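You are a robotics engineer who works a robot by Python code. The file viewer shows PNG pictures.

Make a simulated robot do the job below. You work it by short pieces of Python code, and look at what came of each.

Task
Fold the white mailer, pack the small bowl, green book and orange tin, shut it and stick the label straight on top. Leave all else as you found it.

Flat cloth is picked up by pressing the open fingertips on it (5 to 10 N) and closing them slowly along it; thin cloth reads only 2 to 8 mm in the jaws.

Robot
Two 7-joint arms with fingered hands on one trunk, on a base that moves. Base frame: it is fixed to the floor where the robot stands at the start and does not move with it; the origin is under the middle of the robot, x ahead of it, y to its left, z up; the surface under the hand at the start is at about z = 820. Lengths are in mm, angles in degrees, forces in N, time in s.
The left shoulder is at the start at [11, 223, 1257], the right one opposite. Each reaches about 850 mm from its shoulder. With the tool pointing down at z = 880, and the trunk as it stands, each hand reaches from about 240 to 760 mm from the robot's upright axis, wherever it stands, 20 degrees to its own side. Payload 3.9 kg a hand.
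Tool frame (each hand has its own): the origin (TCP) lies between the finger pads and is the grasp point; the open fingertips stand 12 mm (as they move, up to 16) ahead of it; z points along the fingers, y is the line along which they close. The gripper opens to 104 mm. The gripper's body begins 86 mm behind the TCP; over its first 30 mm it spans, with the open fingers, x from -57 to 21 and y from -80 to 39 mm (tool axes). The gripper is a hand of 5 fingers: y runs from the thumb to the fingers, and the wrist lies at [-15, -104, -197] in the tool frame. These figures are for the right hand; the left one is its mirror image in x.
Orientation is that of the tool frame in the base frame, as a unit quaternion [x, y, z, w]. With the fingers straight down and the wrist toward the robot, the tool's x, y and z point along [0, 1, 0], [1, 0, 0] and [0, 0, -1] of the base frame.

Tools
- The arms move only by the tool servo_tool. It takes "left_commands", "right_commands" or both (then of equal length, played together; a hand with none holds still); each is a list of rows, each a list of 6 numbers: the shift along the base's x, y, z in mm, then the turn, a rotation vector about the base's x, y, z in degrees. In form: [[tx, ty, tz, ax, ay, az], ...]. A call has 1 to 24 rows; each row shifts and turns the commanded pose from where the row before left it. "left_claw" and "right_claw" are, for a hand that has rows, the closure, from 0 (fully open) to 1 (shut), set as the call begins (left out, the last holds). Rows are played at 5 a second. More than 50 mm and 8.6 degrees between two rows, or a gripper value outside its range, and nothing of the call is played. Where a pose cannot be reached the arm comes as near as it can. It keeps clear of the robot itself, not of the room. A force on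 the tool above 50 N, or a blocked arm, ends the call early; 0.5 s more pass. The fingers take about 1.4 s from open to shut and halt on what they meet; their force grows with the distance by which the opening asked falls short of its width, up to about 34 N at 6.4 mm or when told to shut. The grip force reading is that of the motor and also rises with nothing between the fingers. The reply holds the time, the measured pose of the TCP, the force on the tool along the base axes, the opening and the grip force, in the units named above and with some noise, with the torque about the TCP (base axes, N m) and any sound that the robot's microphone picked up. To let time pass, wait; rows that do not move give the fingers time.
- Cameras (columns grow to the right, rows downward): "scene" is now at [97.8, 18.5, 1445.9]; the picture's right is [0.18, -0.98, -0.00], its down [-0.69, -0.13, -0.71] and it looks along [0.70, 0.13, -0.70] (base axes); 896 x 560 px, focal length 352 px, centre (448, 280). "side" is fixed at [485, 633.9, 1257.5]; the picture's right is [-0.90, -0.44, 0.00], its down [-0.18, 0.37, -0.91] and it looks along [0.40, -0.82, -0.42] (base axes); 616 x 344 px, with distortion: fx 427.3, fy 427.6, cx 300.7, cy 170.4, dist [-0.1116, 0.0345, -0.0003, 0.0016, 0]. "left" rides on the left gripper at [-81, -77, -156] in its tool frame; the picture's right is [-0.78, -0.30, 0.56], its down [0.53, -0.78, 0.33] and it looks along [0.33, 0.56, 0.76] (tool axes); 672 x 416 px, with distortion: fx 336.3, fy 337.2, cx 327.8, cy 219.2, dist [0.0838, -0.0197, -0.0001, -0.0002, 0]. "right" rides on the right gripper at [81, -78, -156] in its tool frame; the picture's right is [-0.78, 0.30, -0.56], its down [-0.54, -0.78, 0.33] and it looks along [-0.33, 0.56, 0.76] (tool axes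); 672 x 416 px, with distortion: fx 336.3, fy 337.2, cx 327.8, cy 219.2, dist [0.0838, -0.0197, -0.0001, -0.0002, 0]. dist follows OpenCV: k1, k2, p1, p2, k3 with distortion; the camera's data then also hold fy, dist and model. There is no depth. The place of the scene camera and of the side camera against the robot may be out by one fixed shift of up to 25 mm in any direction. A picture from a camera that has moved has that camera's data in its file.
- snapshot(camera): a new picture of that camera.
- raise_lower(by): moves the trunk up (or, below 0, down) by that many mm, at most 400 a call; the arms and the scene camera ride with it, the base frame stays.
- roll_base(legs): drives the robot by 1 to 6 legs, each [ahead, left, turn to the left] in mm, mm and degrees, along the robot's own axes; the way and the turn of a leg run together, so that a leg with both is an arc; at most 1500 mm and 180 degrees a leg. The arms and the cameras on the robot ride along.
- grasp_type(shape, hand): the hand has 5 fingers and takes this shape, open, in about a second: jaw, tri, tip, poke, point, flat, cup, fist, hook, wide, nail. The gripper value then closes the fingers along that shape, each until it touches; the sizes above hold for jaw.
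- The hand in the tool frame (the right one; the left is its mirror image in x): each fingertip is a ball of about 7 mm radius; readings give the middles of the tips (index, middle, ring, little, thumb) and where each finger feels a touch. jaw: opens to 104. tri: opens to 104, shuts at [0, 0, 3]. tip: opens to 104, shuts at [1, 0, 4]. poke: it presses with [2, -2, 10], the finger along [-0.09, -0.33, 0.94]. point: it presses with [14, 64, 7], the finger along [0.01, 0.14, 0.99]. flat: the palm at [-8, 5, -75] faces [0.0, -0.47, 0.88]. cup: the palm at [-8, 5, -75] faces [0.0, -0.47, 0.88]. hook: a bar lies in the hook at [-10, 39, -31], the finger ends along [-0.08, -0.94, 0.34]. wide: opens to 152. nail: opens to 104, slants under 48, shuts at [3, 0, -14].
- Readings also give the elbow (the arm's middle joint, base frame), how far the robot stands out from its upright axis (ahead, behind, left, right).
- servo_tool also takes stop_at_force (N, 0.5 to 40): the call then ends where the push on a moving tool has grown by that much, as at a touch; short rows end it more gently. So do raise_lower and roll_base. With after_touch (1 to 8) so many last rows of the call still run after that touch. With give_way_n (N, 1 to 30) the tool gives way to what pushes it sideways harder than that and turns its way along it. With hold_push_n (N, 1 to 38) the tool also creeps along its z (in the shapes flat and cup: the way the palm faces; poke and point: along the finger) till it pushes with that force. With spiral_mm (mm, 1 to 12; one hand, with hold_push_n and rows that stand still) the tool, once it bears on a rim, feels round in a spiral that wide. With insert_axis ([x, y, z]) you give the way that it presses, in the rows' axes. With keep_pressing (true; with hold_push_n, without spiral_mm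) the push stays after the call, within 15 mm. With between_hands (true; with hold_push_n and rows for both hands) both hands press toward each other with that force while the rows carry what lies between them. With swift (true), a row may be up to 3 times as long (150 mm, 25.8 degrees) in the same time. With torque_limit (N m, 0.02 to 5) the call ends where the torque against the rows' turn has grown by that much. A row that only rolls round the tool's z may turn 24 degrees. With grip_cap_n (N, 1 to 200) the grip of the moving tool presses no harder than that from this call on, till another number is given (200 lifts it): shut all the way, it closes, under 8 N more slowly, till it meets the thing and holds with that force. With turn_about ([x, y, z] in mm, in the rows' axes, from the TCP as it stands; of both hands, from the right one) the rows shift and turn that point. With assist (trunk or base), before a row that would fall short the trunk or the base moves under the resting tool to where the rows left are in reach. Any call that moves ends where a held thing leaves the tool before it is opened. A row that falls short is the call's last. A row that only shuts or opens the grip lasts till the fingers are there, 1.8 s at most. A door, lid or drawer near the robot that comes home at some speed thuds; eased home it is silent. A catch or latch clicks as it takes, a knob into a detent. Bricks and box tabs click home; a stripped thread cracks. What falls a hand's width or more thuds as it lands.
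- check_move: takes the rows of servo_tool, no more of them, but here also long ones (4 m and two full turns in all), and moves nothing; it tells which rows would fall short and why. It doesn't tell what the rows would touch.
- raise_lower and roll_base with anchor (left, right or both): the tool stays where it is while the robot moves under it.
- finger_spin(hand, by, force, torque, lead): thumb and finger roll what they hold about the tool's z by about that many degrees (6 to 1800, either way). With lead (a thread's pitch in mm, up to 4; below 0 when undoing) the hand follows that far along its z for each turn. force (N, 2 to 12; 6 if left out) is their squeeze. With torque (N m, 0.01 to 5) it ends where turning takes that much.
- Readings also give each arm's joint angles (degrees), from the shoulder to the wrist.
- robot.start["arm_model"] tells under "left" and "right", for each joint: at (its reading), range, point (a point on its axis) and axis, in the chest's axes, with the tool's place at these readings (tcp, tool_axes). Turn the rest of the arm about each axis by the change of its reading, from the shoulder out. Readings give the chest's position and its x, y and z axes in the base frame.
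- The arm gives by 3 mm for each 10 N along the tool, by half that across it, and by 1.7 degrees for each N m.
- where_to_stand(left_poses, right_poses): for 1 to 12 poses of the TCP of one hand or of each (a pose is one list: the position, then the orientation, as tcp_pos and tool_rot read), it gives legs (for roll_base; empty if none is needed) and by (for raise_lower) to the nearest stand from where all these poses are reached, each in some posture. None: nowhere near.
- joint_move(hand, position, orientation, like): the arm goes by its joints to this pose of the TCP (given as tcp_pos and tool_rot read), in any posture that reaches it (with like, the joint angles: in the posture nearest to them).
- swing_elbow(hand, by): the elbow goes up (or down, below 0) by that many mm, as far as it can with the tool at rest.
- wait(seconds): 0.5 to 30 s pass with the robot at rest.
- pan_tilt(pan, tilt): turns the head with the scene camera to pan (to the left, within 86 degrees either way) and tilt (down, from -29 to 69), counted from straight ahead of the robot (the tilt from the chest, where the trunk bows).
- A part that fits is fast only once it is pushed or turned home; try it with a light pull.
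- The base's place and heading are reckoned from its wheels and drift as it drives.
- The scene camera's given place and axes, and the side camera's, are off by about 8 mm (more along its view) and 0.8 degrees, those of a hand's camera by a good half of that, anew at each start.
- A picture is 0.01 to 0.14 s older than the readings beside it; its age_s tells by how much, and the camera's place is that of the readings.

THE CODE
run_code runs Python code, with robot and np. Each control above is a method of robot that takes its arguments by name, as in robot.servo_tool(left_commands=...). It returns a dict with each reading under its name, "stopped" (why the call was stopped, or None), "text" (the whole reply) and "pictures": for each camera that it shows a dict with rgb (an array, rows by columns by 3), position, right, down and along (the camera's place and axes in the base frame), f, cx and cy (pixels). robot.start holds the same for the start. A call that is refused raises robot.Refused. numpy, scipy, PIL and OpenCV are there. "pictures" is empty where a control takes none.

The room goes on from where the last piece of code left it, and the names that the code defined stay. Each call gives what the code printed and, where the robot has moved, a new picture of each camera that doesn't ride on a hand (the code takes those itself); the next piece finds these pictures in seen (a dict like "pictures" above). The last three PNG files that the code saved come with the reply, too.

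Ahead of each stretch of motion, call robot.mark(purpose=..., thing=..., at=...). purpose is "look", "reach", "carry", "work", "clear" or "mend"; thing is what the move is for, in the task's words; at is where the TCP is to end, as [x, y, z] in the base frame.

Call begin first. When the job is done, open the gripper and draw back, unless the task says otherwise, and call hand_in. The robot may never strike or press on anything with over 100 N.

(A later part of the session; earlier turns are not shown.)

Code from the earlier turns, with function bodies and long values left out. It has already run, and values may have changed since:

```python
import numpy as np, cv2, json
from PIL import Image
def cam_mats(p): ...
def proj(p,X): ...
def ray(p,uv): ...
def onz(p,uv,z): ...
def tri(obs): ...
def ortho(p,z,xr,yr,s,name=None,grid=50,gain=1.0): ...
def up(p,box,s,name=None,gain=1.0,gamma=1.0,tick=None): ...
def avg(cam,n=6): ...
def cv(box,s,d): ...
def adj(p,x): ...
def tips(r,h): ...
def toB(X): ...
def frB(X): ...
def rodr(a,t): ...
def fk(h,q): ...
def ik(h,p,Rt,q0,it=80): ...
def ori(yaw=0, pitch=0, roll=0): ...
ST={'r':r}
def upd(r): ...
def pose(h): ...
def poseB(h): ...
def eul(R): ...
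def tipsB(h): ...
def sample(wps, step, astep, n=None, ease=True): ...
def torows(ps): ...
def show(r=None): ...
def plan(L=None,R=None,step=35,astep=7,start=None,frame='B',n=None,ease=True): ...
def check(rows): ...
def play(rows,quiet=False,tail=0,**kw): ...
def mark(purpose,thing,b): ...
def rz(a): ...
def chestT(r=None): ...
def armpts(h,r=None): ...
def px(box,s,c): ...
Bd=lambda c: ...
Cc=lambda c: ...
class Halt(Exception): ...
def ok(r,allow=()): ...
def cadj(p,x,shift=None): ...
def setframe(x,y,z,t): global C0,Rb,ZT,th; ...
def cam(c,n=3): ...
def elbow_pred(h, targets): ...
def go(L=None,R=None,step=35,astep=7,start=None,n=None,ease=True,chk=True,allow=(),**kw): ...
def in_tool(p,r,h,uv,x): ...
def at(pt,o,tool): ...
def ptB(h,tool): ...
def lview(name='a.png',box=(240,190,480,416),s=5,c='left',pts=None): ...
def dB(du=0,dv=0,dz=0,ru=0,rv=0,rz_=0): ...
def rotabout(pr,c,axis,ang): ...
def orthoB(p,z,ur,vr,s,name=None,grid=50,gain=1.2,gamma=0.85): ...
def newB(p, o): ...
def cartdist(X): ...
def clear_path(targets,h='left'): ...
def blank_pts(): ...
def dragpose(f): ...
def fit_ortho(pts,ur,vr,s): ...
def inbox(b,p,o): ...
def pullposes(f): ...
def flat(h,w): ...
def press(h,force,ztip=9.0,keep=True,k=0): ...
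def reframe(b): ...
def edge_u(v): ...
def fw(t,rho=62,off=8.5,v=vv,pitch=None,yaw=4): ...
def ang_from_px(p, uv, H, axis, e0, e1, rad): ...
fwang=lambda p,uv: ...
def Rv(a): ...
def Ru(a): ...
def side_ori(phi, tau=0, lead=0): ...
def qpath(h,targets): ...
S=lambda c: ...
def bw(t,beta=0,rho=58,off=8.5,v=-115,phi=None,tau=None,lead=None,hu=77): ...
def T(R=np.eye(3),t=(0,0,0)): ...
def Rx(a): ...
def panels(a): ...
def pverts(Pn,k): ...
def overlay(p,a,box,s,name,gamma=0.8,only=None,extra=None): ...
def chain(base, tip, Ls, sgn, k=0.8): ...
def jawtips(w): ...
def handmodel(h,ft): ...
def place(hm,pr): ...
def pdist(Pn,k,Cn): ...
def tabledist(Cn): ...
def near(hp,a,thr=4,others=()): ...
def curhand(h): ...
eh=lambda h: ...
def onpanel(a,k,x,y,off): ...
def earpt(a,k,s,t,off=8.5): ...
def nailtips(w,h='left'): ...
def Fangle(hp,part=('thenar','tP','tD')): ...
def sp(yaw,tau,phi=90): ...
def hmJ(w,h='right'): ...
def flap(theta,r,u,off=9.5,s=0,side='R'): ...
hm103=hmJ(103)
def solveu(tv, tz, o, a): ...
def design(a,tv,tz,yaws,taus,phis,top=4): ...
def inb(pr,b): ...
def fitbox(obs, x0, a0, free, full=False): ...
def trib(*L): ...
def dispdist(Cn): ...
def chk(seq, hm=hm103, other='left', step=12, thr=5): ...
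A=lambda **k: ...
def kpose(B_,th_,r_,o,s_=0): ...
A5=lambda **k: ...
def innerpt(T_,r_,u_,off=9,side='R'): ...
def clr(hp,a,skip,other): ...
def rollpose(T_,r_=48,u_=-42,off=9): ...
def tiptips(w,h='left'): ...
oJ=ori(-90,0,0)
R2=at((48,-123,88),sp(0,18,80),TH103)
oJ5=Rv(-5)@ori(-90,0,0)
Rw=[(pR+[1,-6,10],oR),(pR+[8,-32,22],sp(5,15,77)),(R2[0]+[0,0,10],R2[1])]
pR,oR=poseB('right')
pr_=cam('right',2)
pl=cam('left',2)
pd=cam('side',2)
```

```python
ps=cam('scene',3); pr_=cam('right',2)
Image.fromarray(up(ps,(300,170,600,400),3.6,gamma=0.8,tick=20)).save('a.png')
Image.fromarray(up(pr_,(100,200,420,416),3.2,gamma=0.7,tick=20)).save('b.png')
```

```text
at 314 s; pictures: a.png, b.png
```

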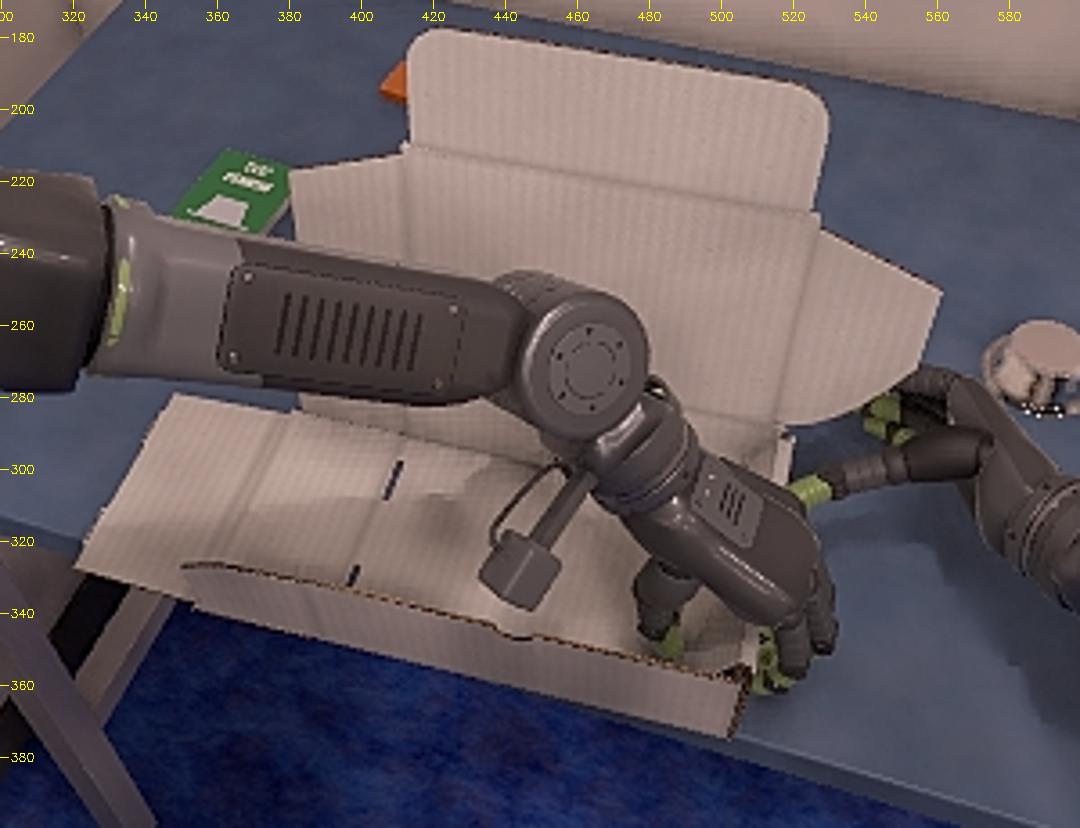

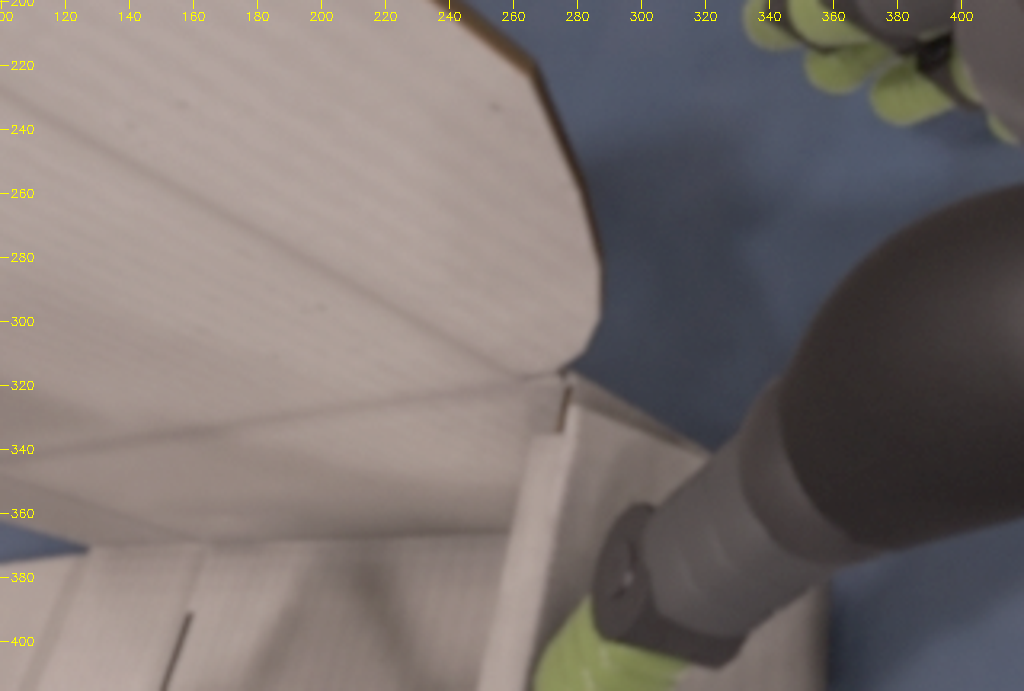

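```python
obs=[(ps,(300,170),3.6,[('base',-76.5,-119,730,738),('front',77,118,744,680),('inL',74.5,71,75,567),('inL',74.5,-71,176,395),('eFL',72,60,181,566),('lid',150,-110,821,213),('lid',150,110,401,145),('dR',68,119,942,294),('dL',68,-119,291,170),('base',-26,112.5,357,566),('base',56,112.5,400,461),('base',26,112.5,386,500),('outR',78,78.5,795,436)])]
x,a=fitbox(obs,(-10,0,5),A5(sR=105,iR=50),['F','B','oR'])
reframe(x[:3]); show(); print(tipsB('left').round(1),tipsB('right')[4].round(1))
print([round(edge_u(v),1) for v in (-270,-200,0,100,200,270)])
```

```text
pose [-6.6  2.5  4.1] {'F': 84.2, 'B': 85.0, 'oR': 86.8} rms 0.65 max 1.4
t 314.4 stopped None
l B [ -42.5 -105.2   24. ] ypr [-94.3  -0.   -0.4] F [-0.3  1.1  0.6] M [ 0.04 -0.01  0.04] w 38.9 g 0.0 jaw
r B [ 102.  -137.8   64. ] ypr [-7.3 -9.  72.1] F [-0.  -0.2  0.4] M [0.02 0.02 0.03] w 99.3 g 0.1 jaw
  | left_touch: [-, -, -, -, [-0.1, -21.1, 5.8]]
  | right_touch: [-, -, -, -, [2.5, -64.3, 5.6]]
  | left joints allow a turn about the tool's z of: [130.0, -10.0]
  | stops so far: 2
[[ -50.8 -130.5   20.3]
 [ -34.  -131.5   20.1]
 [ -16.4 -133.3   22.8]
 [  -2.7 -137.2   35.9]
 [ -40.6  -78.3   20.9]] [  40.3 -130.8   73.6]
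[np.float64(-85.2), np.float64(-81.2), np.float64(-69.9), np.float64(-64.3), np.float64(-58.7), np.float64(-54.7)]
at 314 s; pictures: none, as the robot has not moved
```

```python
mark('work','white mailer (press the right tabs home)',(-40,-115,24))
r=ok(play({'left_commands':[dB(1,-3.5,0,0,0,-2.5),dB(1,-3.5,0,0,0,-2.5),dB(0,-3,0,0,0,-1.5),dB(),dB(),dB(),dB()]},left_claw=1.0,grip_cap_n=16))
print(ST['r']['left_fingertips'],tipsB('left').round(1))
pl=cam('left',2); pd=cam('side',2)
Image.fromarray(up(pl,(160,40,560,416),2.6,gamma=0.7,tick=20)).save('a.png')
Image.fromarray(up(pd,(360,130,540,300),5.5,gamma=0.7,tick=20)).save('b.png')
```

```text
t 316.3 stopped None
l B [ -41.3 -114.5   24.5] ypr [-100.6   -0.3   -0.4] F [-0.7  0.8  0.5] M [0.05 0.03 0.05] w 16.9 g 16.3 jaw
r B [ 101.9 -137.7   63.8] ypr [-7.3 -9.  72.1] F [0.5 0.1 0.6] M [ 0.   -0.04 -0.01] w 97.7 g 0.1 jaw
  | left_mean force: [-0.02, 0.18, 0.06]
  | left_touch: [[-6.3, 8.1, 2.2], [9.6, 5.3, 2.5], -, -, [0.0, -15.6, 3.6]]
  | right_mean force: [-0.15, -0.36, -0.13]
  | left joints allow a turn about the tool's z of: [120.0, -20.0]
  | stops so far: 2
[[-6.2, 12.7, 3.1], [10.5, 9.7, 3.1], [28.3, 7.4, -1.5], [42.9, 10.4, -12.3], [-1.4, -19.7, 1.8]] [[ -49.8 -125.8   21.4]
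 [ -32.8 -125.9   21.3]
 [ -14.9 -127.    25.8]
 [  -1.  -132.7   36.4]
 [ -39.1  -94.8   22.8]]
at 317 s; pictures: scene, side, a.png, b.png
```

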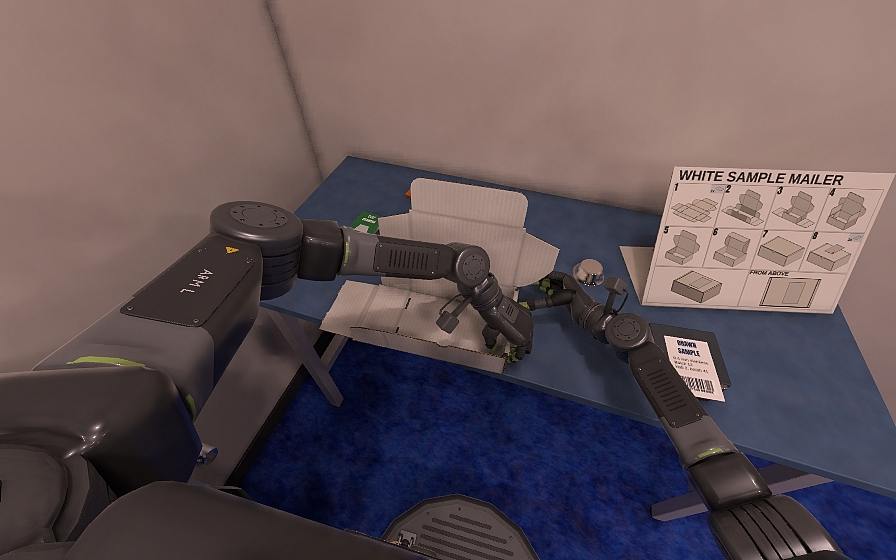

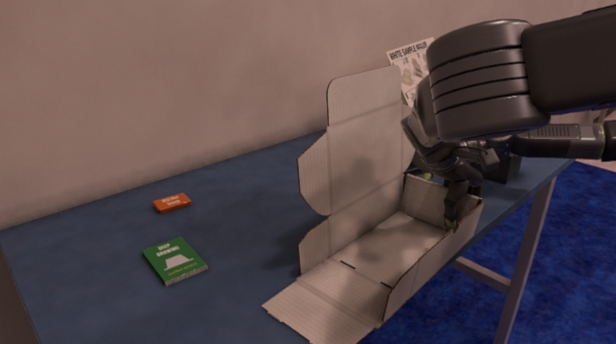

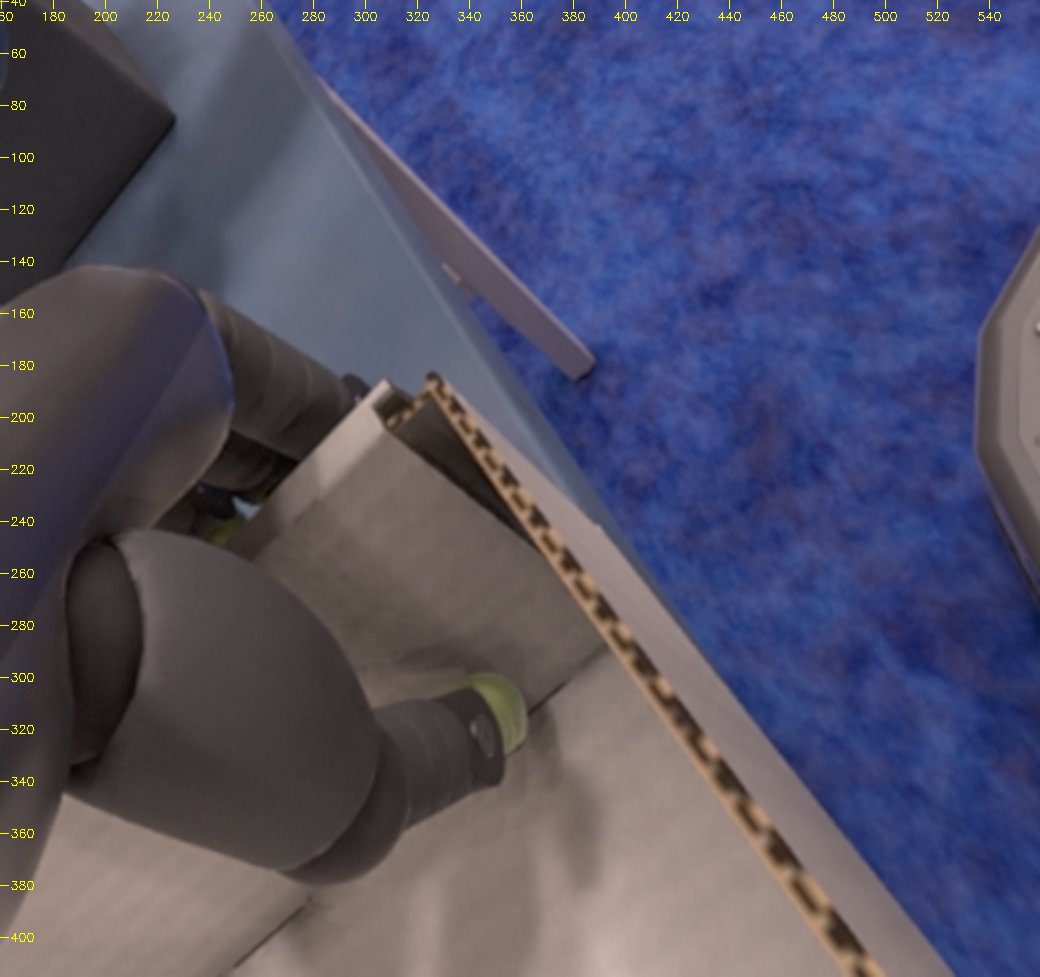

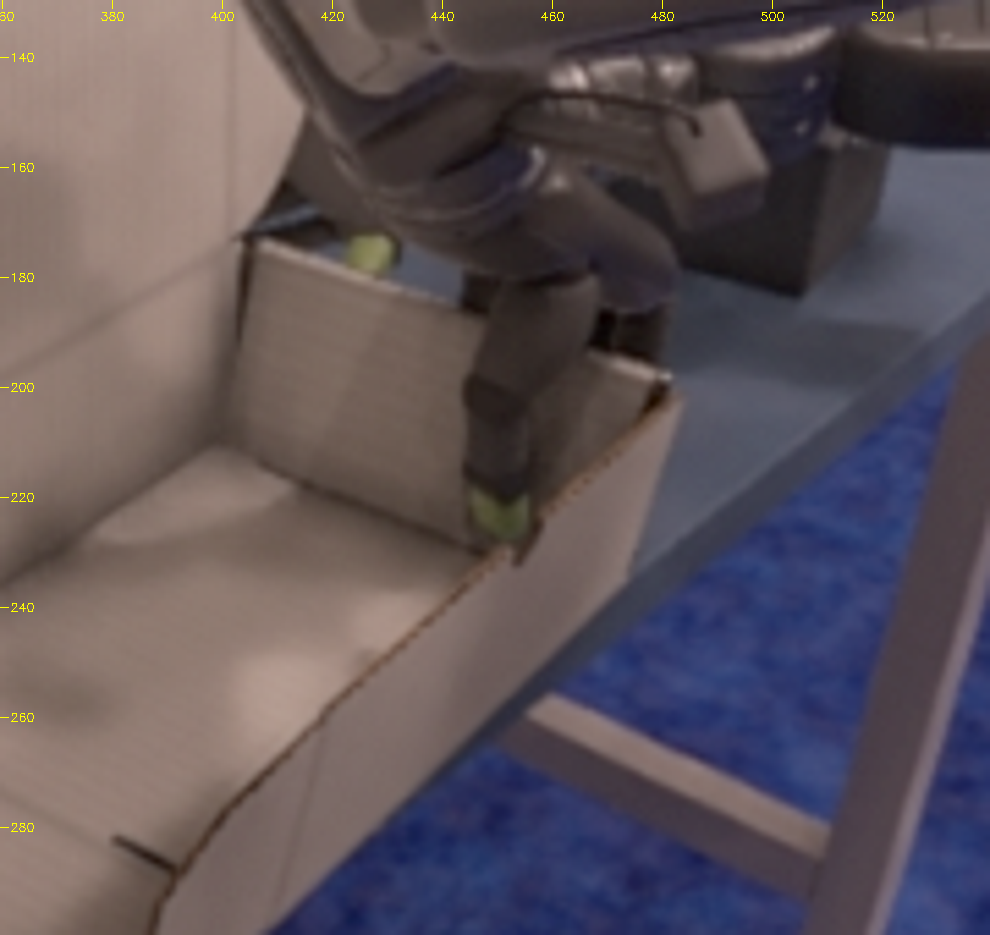

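```python
r=ok(play({'left_commands':[dB(0,-1,0),dB(0,-1,0),dB(),dB(),dB()]},left_claw=1.0,grip_cap_n=26))
print(ST['r']['left_fingertips'],tipsB('left').round(1))
pl=cam('left',2); pd=cam('side',2)
Image.fromarray(up(pl,(160,40,560,416),2.6,gamma=0.7,tick=20)).save('a.png')
Image.fromarray(up(pd,(360,130,540,300),5.5,gamma=0.7,tick=20)).save('b.png')
```

```text
t 317.9 stopped None
l B [ -40.2 -116.4   23.7] ypr [-100.8   -0.2   -0.3] F [-0.2 -1.   0.5] M [-0.04 -0.04 -0.02] w 4.5 g 26.7 jaw
r B [ 102.  -137.8   63.8] ypr [-7.4 -8.9 72.1] F [-0.2 -0.1 -0.5] M [-0.   -0.02  0.  ] w 98.5 g 0.1 jaw
  | left_mean force: [0.06, 0.09, -0.18]
  | left_touch: [[-6.2, 2.4, 2.9], [12.5, -0.7, 3.9], -, -, [-0.1, -7.9, 1.9]]
  | right_mean force: [0.0, 0.24, 0.55]
  | left joints allow a turn about the tool's z of: [120.0, -20.0]
  | stops so far: 2
[[-5.3, 7.1, 3.7], [12.0, 3.8, 4.2], [26.8, 6.5, -3.0], [43.2, 3.0, -11.9], [-0.9, -13.0, 2.3]] [[ -46.8 -122.4   20. ]
 [ -29.2 -122.4   19.4]
 [ -15.1 -127.8   26.6]
 [   1.7 -127.5   35.4]
 [ -38.7 -103.5   21.4]]
at 318 s; pictures: scene, side, a.png, b.png
```

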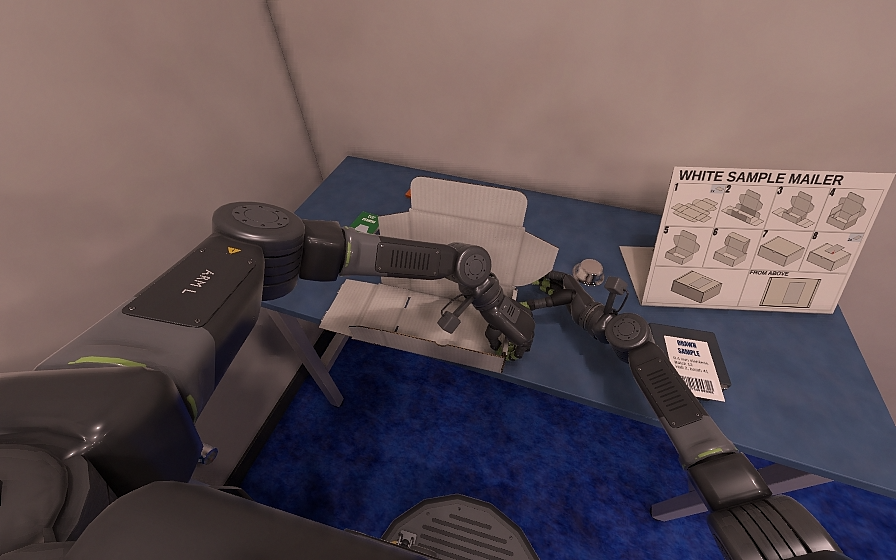

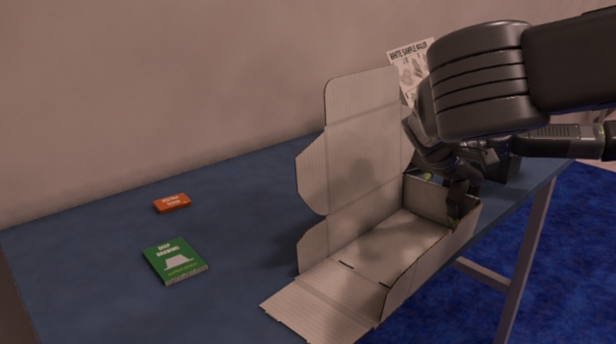

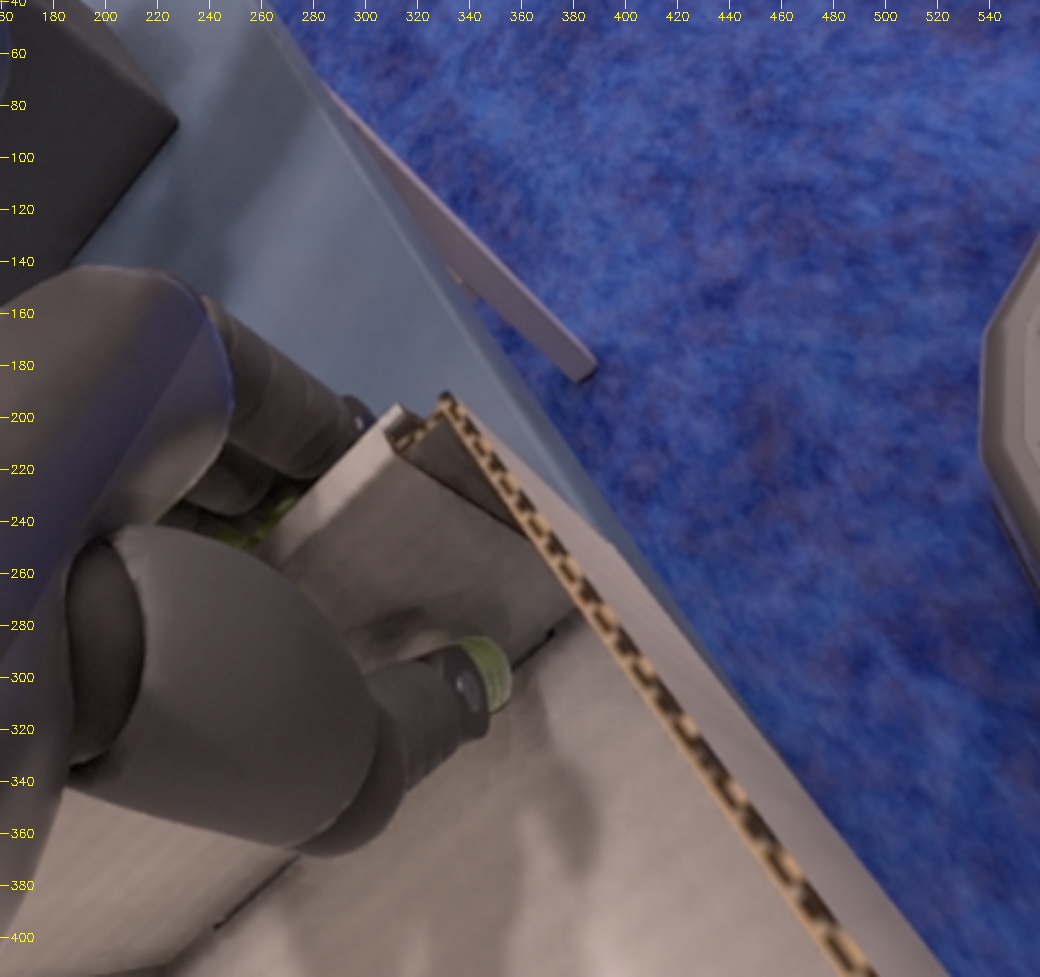

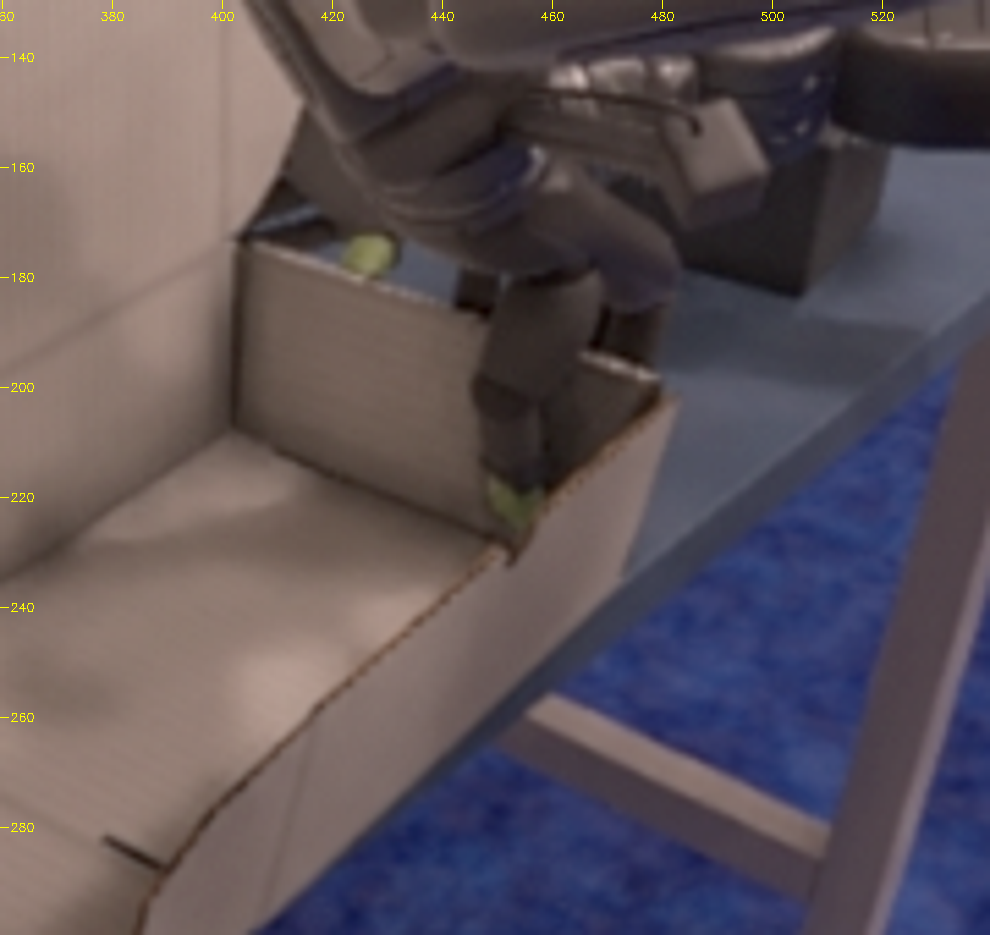

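```python
print(ST['r'].keys()); print(ST['r']['text'][-500:])
pl=cam('left',5); pd=cam('side',5); pr_=cam('right',4)
Image.fromarray(up(pl,(290,170,410,320),7,gamma=0.55,tick=20)).save('a.png')
Image.fromarray(up(pd,(390,160,490,250),10,gamma=0.55,tick=20)).save('b.png')
Image.fromarray(up(pr_,(200,280,400,416),5,gamma=0.7,tick=20)).save('c.png')
```

```text
dict_keys(['stopped', 'text', 'time', 'left_tcp_pos', 'left_tool_rot', 'left_contact_force', 'left_mean force', 'left_moment', 'left_gripper_width', 'left_grip_force', 'left_shape', 'left_fingertips', 'left_touch', 'left_joint angles', 'left_elbow', 'right_tcp_pos', 'right_tool_rot', 'right_contact_force', 'right_mean force', 'right_moment', 'right_gripper_width', 'right_grip_force', 'right_shape', 'right_fingertips', 'right_joint angles', 'right_elbow', "left joints allow a turn about the tool's z of", 'trunk travel left (down, up)', 'robot x, y, heading', 'stands out', 'chest position', 'chest axes', 'head pan, tilt', 'stops so far', 'pictures'])
[-42.5, 56.8, -19.8], [0.3, -60.2, 0.5]]
right_joint angles: [26.6, 15.5, -33.7, 66.5, 85.8, -26.0, 21.8]
right_elbow: [184.7, -314.8, 1005.1]
left joints allow a turn about the tool's z of: [120.0, -20.0]
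trunk travel left (down, up): [-393.0, -2.0]
robot x, y, heading: [114.5, 21.0, -17.0]
stands out: [640.0, 297.0, 405.0, 376.0]
chest position: [84.5, 27.8, 1280.1]
chest axes: [[0.957, -0.29, -0.0019], [0.29, 0.957, 0.0001], [0.0018, -0.0007, 1.0]]
head pan, tilt: [15.0, 50.0]
stops so far: 2
at 318 s; pictures: a.png, b.png, c.png
```

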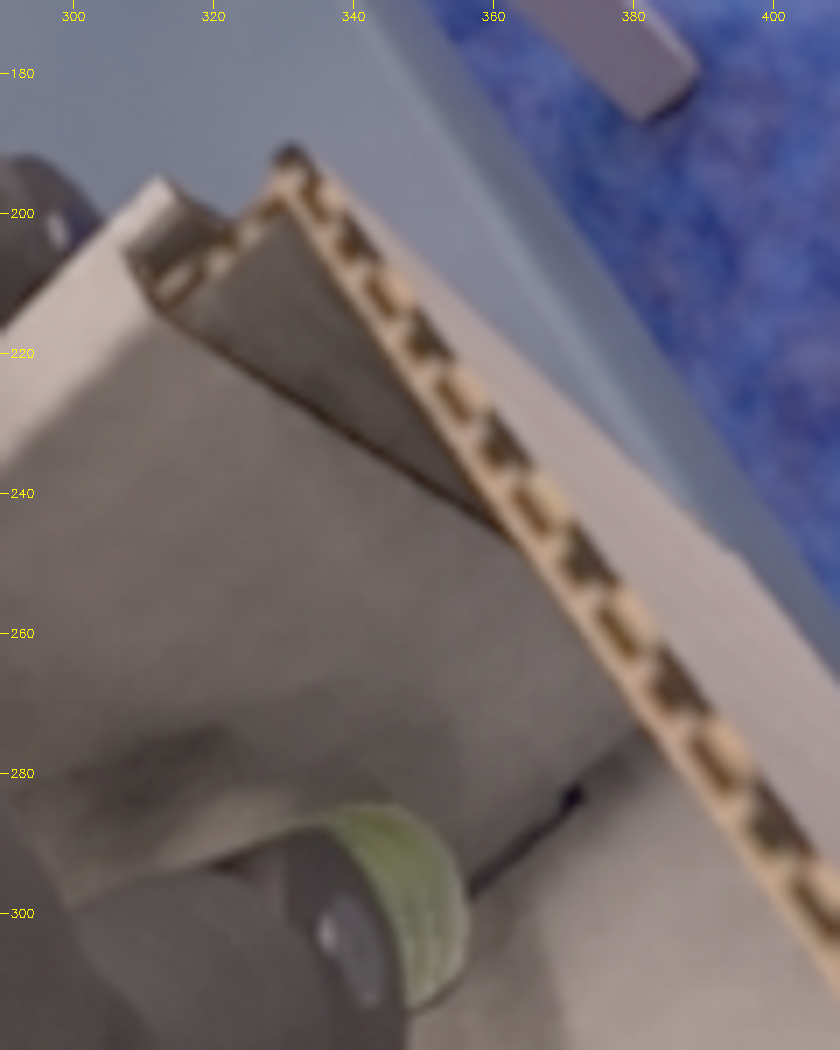

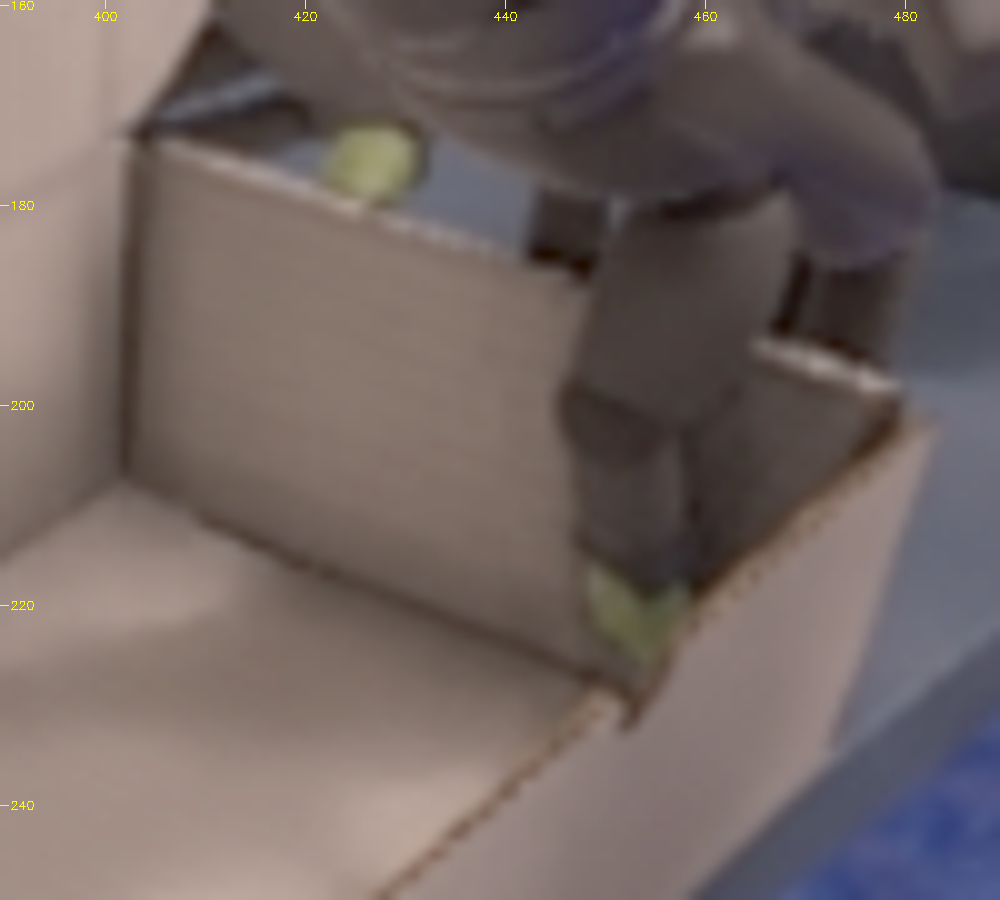

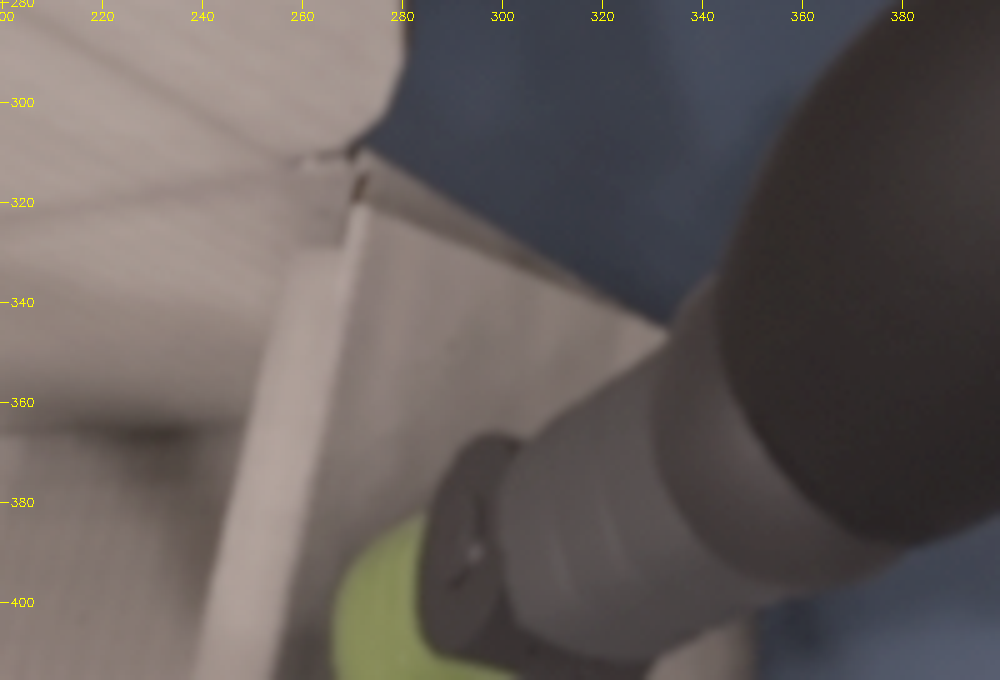

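```python
pR,oR=poseB('right'); tR=tipsB('right')[4]; print(tR)
tgt=np.array([42,-101,92.]); d=tgt-tR
hp=place(hm103,(pR+d,oR)); print(near(hp,A5(sR=90,iR=90,B=85,F=84),thr=8,others=[curhand('left')]))
hp=place(hm103,(pR+d+[0,0,-18],oR)); print(near(hp,A5(sR=90,iR=90,B=85,F=84),thr=8,others=[curhand('left')]))
mark('work','white mailer (press the right tabs home)',pR+d+[0,0,-18])
go(R=[(pR+[1,0,16],oR),(pR+[1,12,24],oR),(pR+d,oR)],step=12,quiet=True)
r=ok(play({'right_commands':[dB(0,0,-4)]*6},stop_at_force=12),allow=('force','touch','push'))
print(tipsB('right')[4].round(1))
```

```text
[  43.12664642 -129.63975619   73.25729158]
outR:{tD: 8} stripR:{tD: 6} inR:{tD: 6} hand:tP-palm 22
eBR:{tP: -5, tD: -7} outR:{tP: -7, tD: -6} stripR:{tP: -7, tD: -9} inR:{tP: 0, tD: -6}
t 321.3 stopped stopped in row 6 (right hand): the force on the tool changed by as much as was asked; the commanded pose now lies on the row's line, as far along as the tool got
l B [ -40.3 -116.7   23.3] ypr [-100.6   -0.2   -0.3] F [ 1.4 -1.5 -0.2] M [-0.07  0.02  0.02] w 5.4 g 26.5 jaw
r B [ 102.4 -107.2   71.3] ypr [ -7.3 -10.   72.6] F [-2.7  1.8 12.1] M [-0.04  0.66 -0.06] w 98.1 g 0.1 jaw
  | left_touch: [[-6.2, 2.0, 2.6], [8.8, -0.6, 2.0], -, -, [-0.6, -9.4, 2.3]]
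  | right_touch: [-, -, -, -, [-2.0, -58.0, -9.1]]
  | right joints allow a turn about the tool's z of: [0.0, 0.0]
  | stops so far: 2
  | stopped in row 6 (right hand): the force on the tool changed by as much as was asked; the commanded pose now lies on the row's line, as far along as the tool got
[ 43.5 -98.2  83. ]
at 321 s; pictures: scene, side
```

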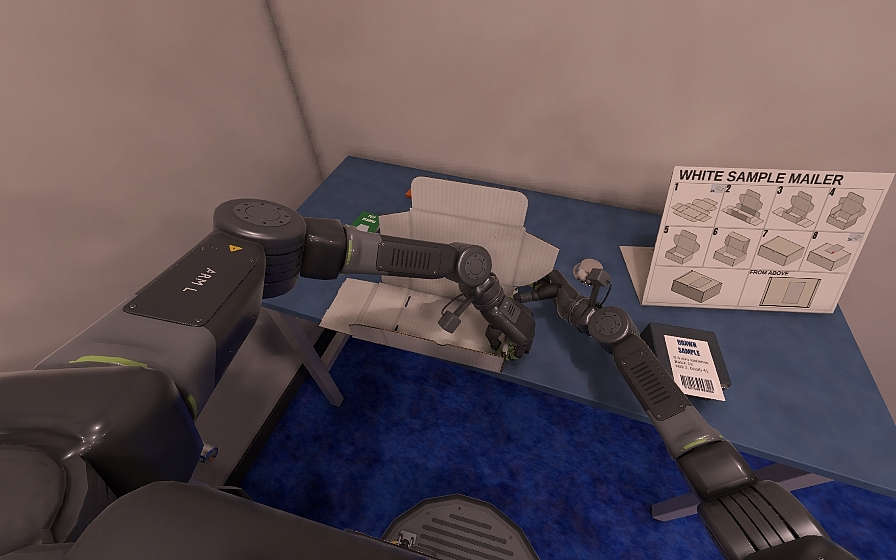

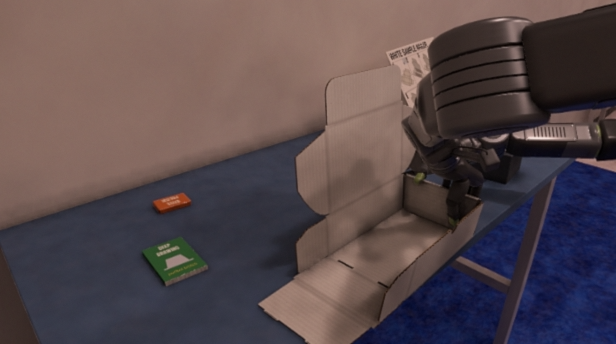

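```python
pl0=cam('left',4)
r=ok(play({'left_commands':[dB()]*5},left_claw=1.0,grip_cap_n=8))
print(ST['r']['left_fingertips'])
pl=cam('left',5); pr_=cam('right',4)
Image.fromarray(np.hstack([up(pl0,(290,170,410,320),5,gamma=0.55,tick=20),up(pl,(290,170,410,320),5,gamma=0.55,tick=20)])).save('a.png')
Image.fromarray(up(pr_,(200,250,400,416),5,gamma=0.7,tick=20)).save('c.png')
```

```text
t 323.9 stopped None
l B [ -39.9 -115.8   25.3] ypr [-100.6   -0.2   -0.3] F [ 1.3 -0.6 -0.6] M [-0.04  0.01  0.  ] w 5.4 g 7.8 jaw
r B [ 101.7 -108.1   67.8] ypr [-7.3 -9.6 72.4] F [-1.6  1.   6. ] M [-0.01  0.36 -0.09] w 103.8 g 0.0 jaw
  | left_mean force: [-0.13, -0.55, 0.06]
  | left_touch: [[-6.8, 1.0, 2.5], [10.2, -1.3, 3.3], -, -, [0.3, -10.0, 2.9]]
  | right_mean force: [-1.41, 2.32, 8.16]
  | right_touch: [-, -, -, -, [1.7, -55.8, -10.1]]
  | left joints allow a turn about the tool's z of: [120.0, -20.0]
  | stops so far: 2
[[-5.8, 6.6, 3.9], [10.2, 2.9, 3.2], [27.8, 7.6, -1.2], [42.9, 1.9, -12.4], [-1.0, -15.7, 2.3]]
at 324 s; pictures: scene, side, a.png, c.png
```

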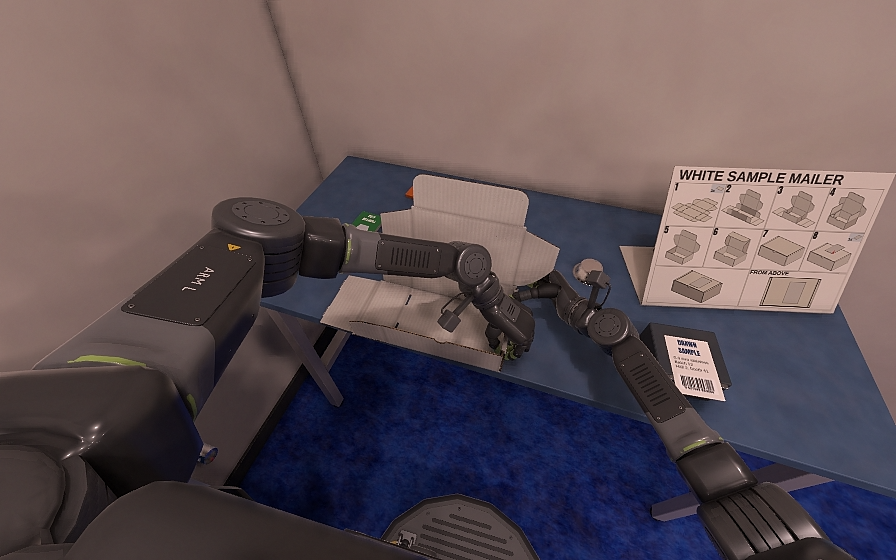

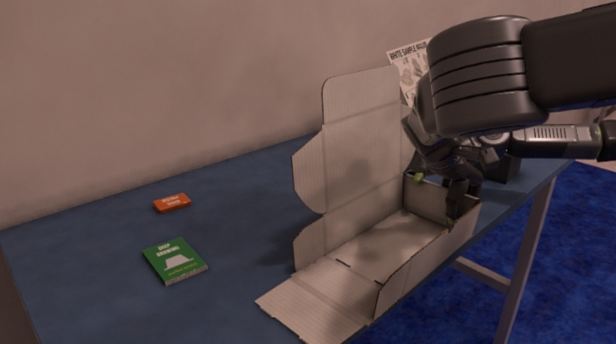

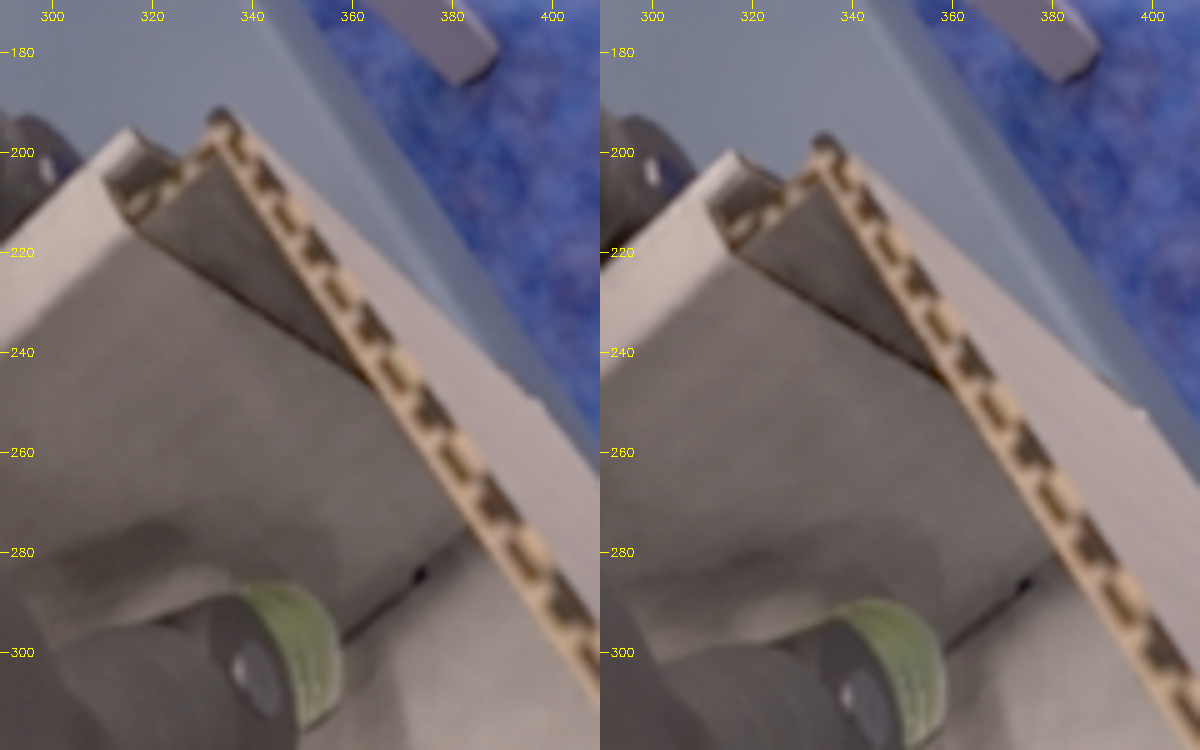

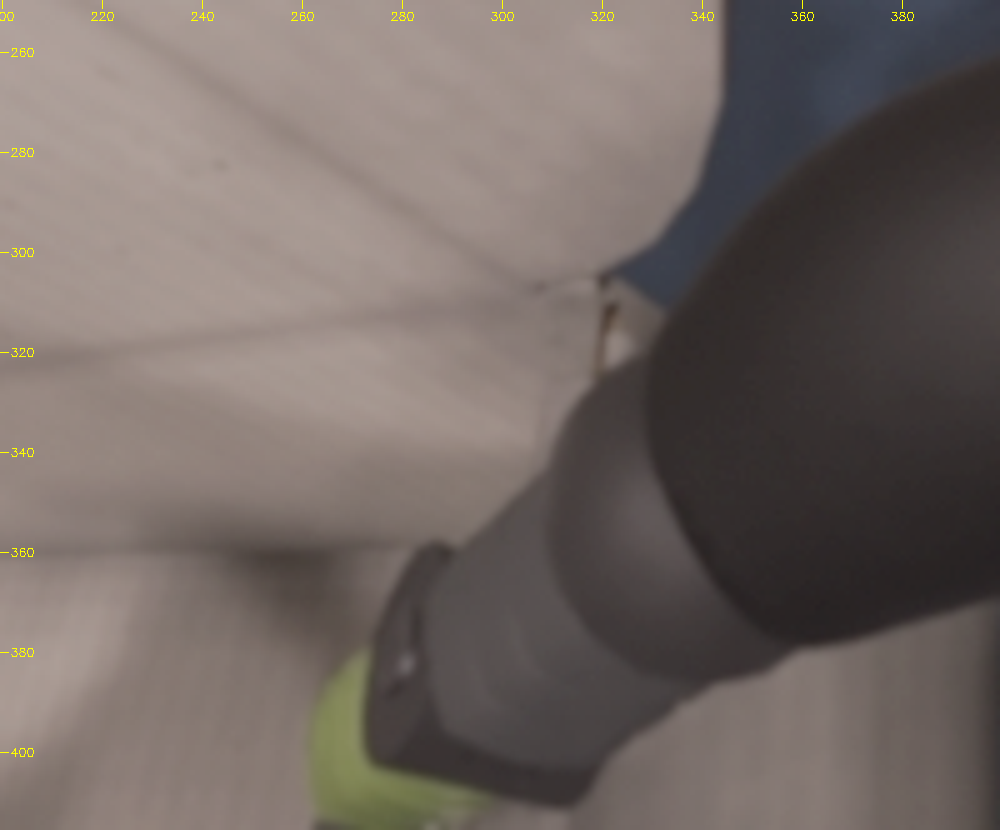

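```python
pl=cam('left',6)
Image.fromarray(up(pl,(295,185,355,245),16,gamma=0.7,tick=10)).save('a.png')
Image.fromarray(up(pl,(345,262,405,322),16,gamma=0.5,tick=10)).save('b.png')
for P in ([-74.5,-116,79],[-56,-110.5,2]):
    P=np.array(P,float); u0=proj(pl,frB([P]))[0]
    print(P,u0.round(1),'du',(proj(pl,frB([P+[1,0,0]]))[0]-u0).round(2),'dv',(proj(pl,frB([P+[0,1,0]]))[0]-u0).round(2),'dz',(proj(pl,frB([P+[0,0,1]]))[0]-u0).round(2))
```

```text
[ -74.5 -116.    79. ] [319.  198.1] du [-1.78  1.72] dv [1.07 1.62] dz [-1.46 -0.96]
[ -56.  -110.5    2. ] [377.4 276.8] du [-1.3  1.1] dv [0.93 1.37] dz [-0.78 -0.35]
at 324 s; pictures: a.png, b.png
```

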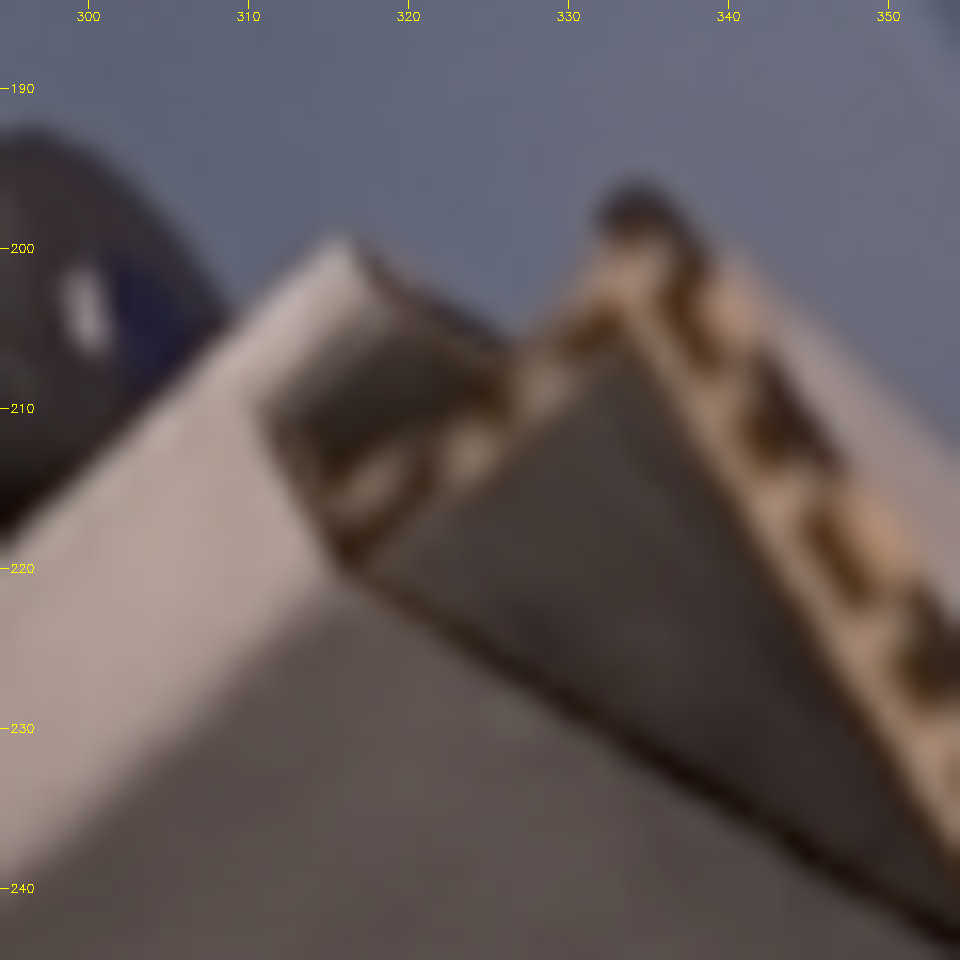

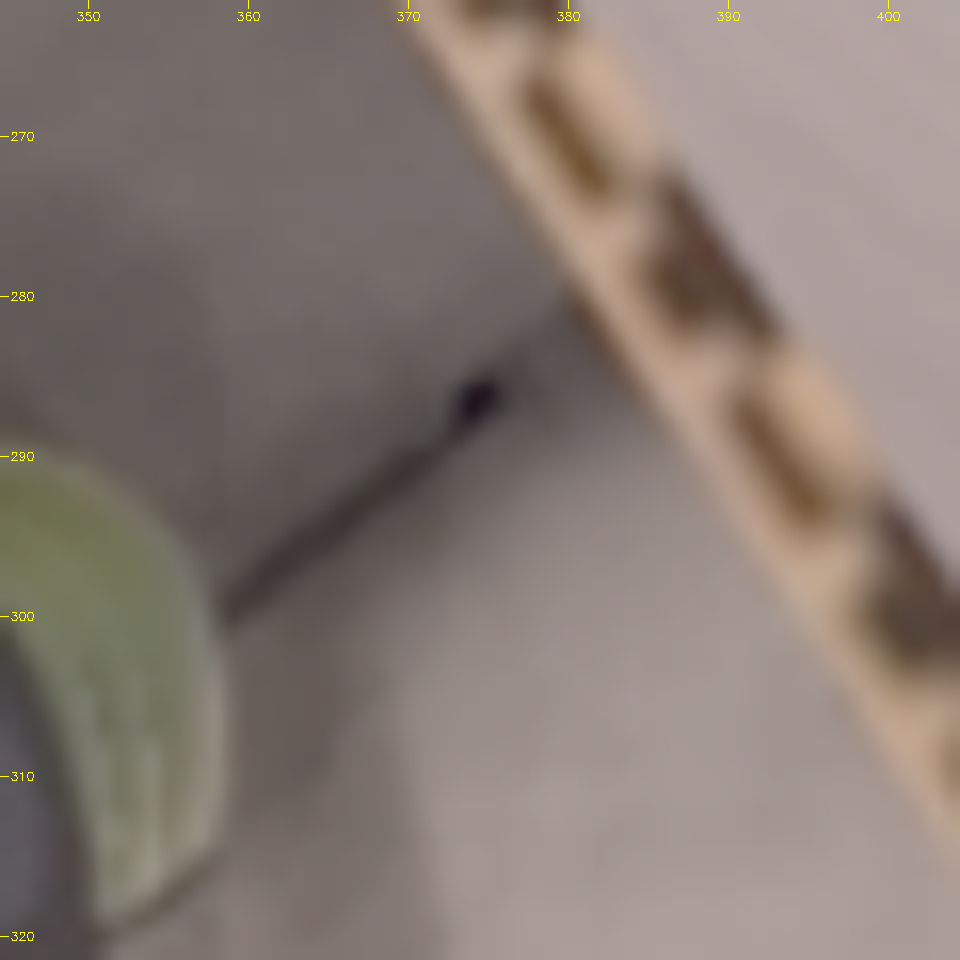

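```python
LOG=[]
_upd0=upd
def upd(r):
    for l in r.get('text','').split('\n'):
        if any(k in l.lower() for k in ('sound','click','thud','heard','crack')): print('  >> SOUND',r.get('time'),l); LOG.append((r.get('time'),l))
    if 'left_tcp_pos' in r: ST['r']=r
    return r
s_=robot.snapshot(camera='left'); print(s_['text'][:600])
r=ok(play({'left_commands':[dB(0,2,0),dB(0,2,0),dB(),dB()],'right_commands':[dB(0,0,-3),dB(0,0,-2),dB(),dB()]},left_claw=1-22/104))
print(ST['r']['left_fingertips'])
pl=cam('left',5); pd=cam('side',4)
Image.fromarray(up(pl,(280,170,420,330),6,gamma=0.55,tick=20)).save('a.png')
Image.fromarray(up(pd,(390,160,490,250),10,gamma=0.55,tick=20)).save('b.png')
```

```text
taken
t 325.7 stopped None
l B [ -41.3 -111.7   26.1] ypr [-100.6   -0.1   -0.4] F [-0.5  0.4  0.1] M [-0.02  0.03  0.  ] w 22.8 g 0.1 jaw
r B [ 101.1 -107.6   66.8] ypr [-7.2 -9.8 72.5] F [-0.4  0.4  8.8] M [-0.02  0.46 -0.03] w 103.8 g 0.1 jaw
  | left_mean force: [-0.04, 0.11, -0.13]
  | right_mean force: [-0.36, 0.97, 8.72]
  | right_touch: [-, -, -, -, [2.5, -55.2, -11.2]]
  | left joints allow a turn about the tool's z of: [120.0, -20.0]
  | right joints allow a turn about the tool's z of: [0.0, 0.0]
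  | stops so far: 2
[[-6.2, 16.3, 4.2], [11.3, 17.9, 3.6], [28.1, 19.1, 0.5], [41.9, 21.2, -12.1], [-0.2, -18.9, 3.1]]
at 326 s; pictures: scene, side, a.png, b.png
```

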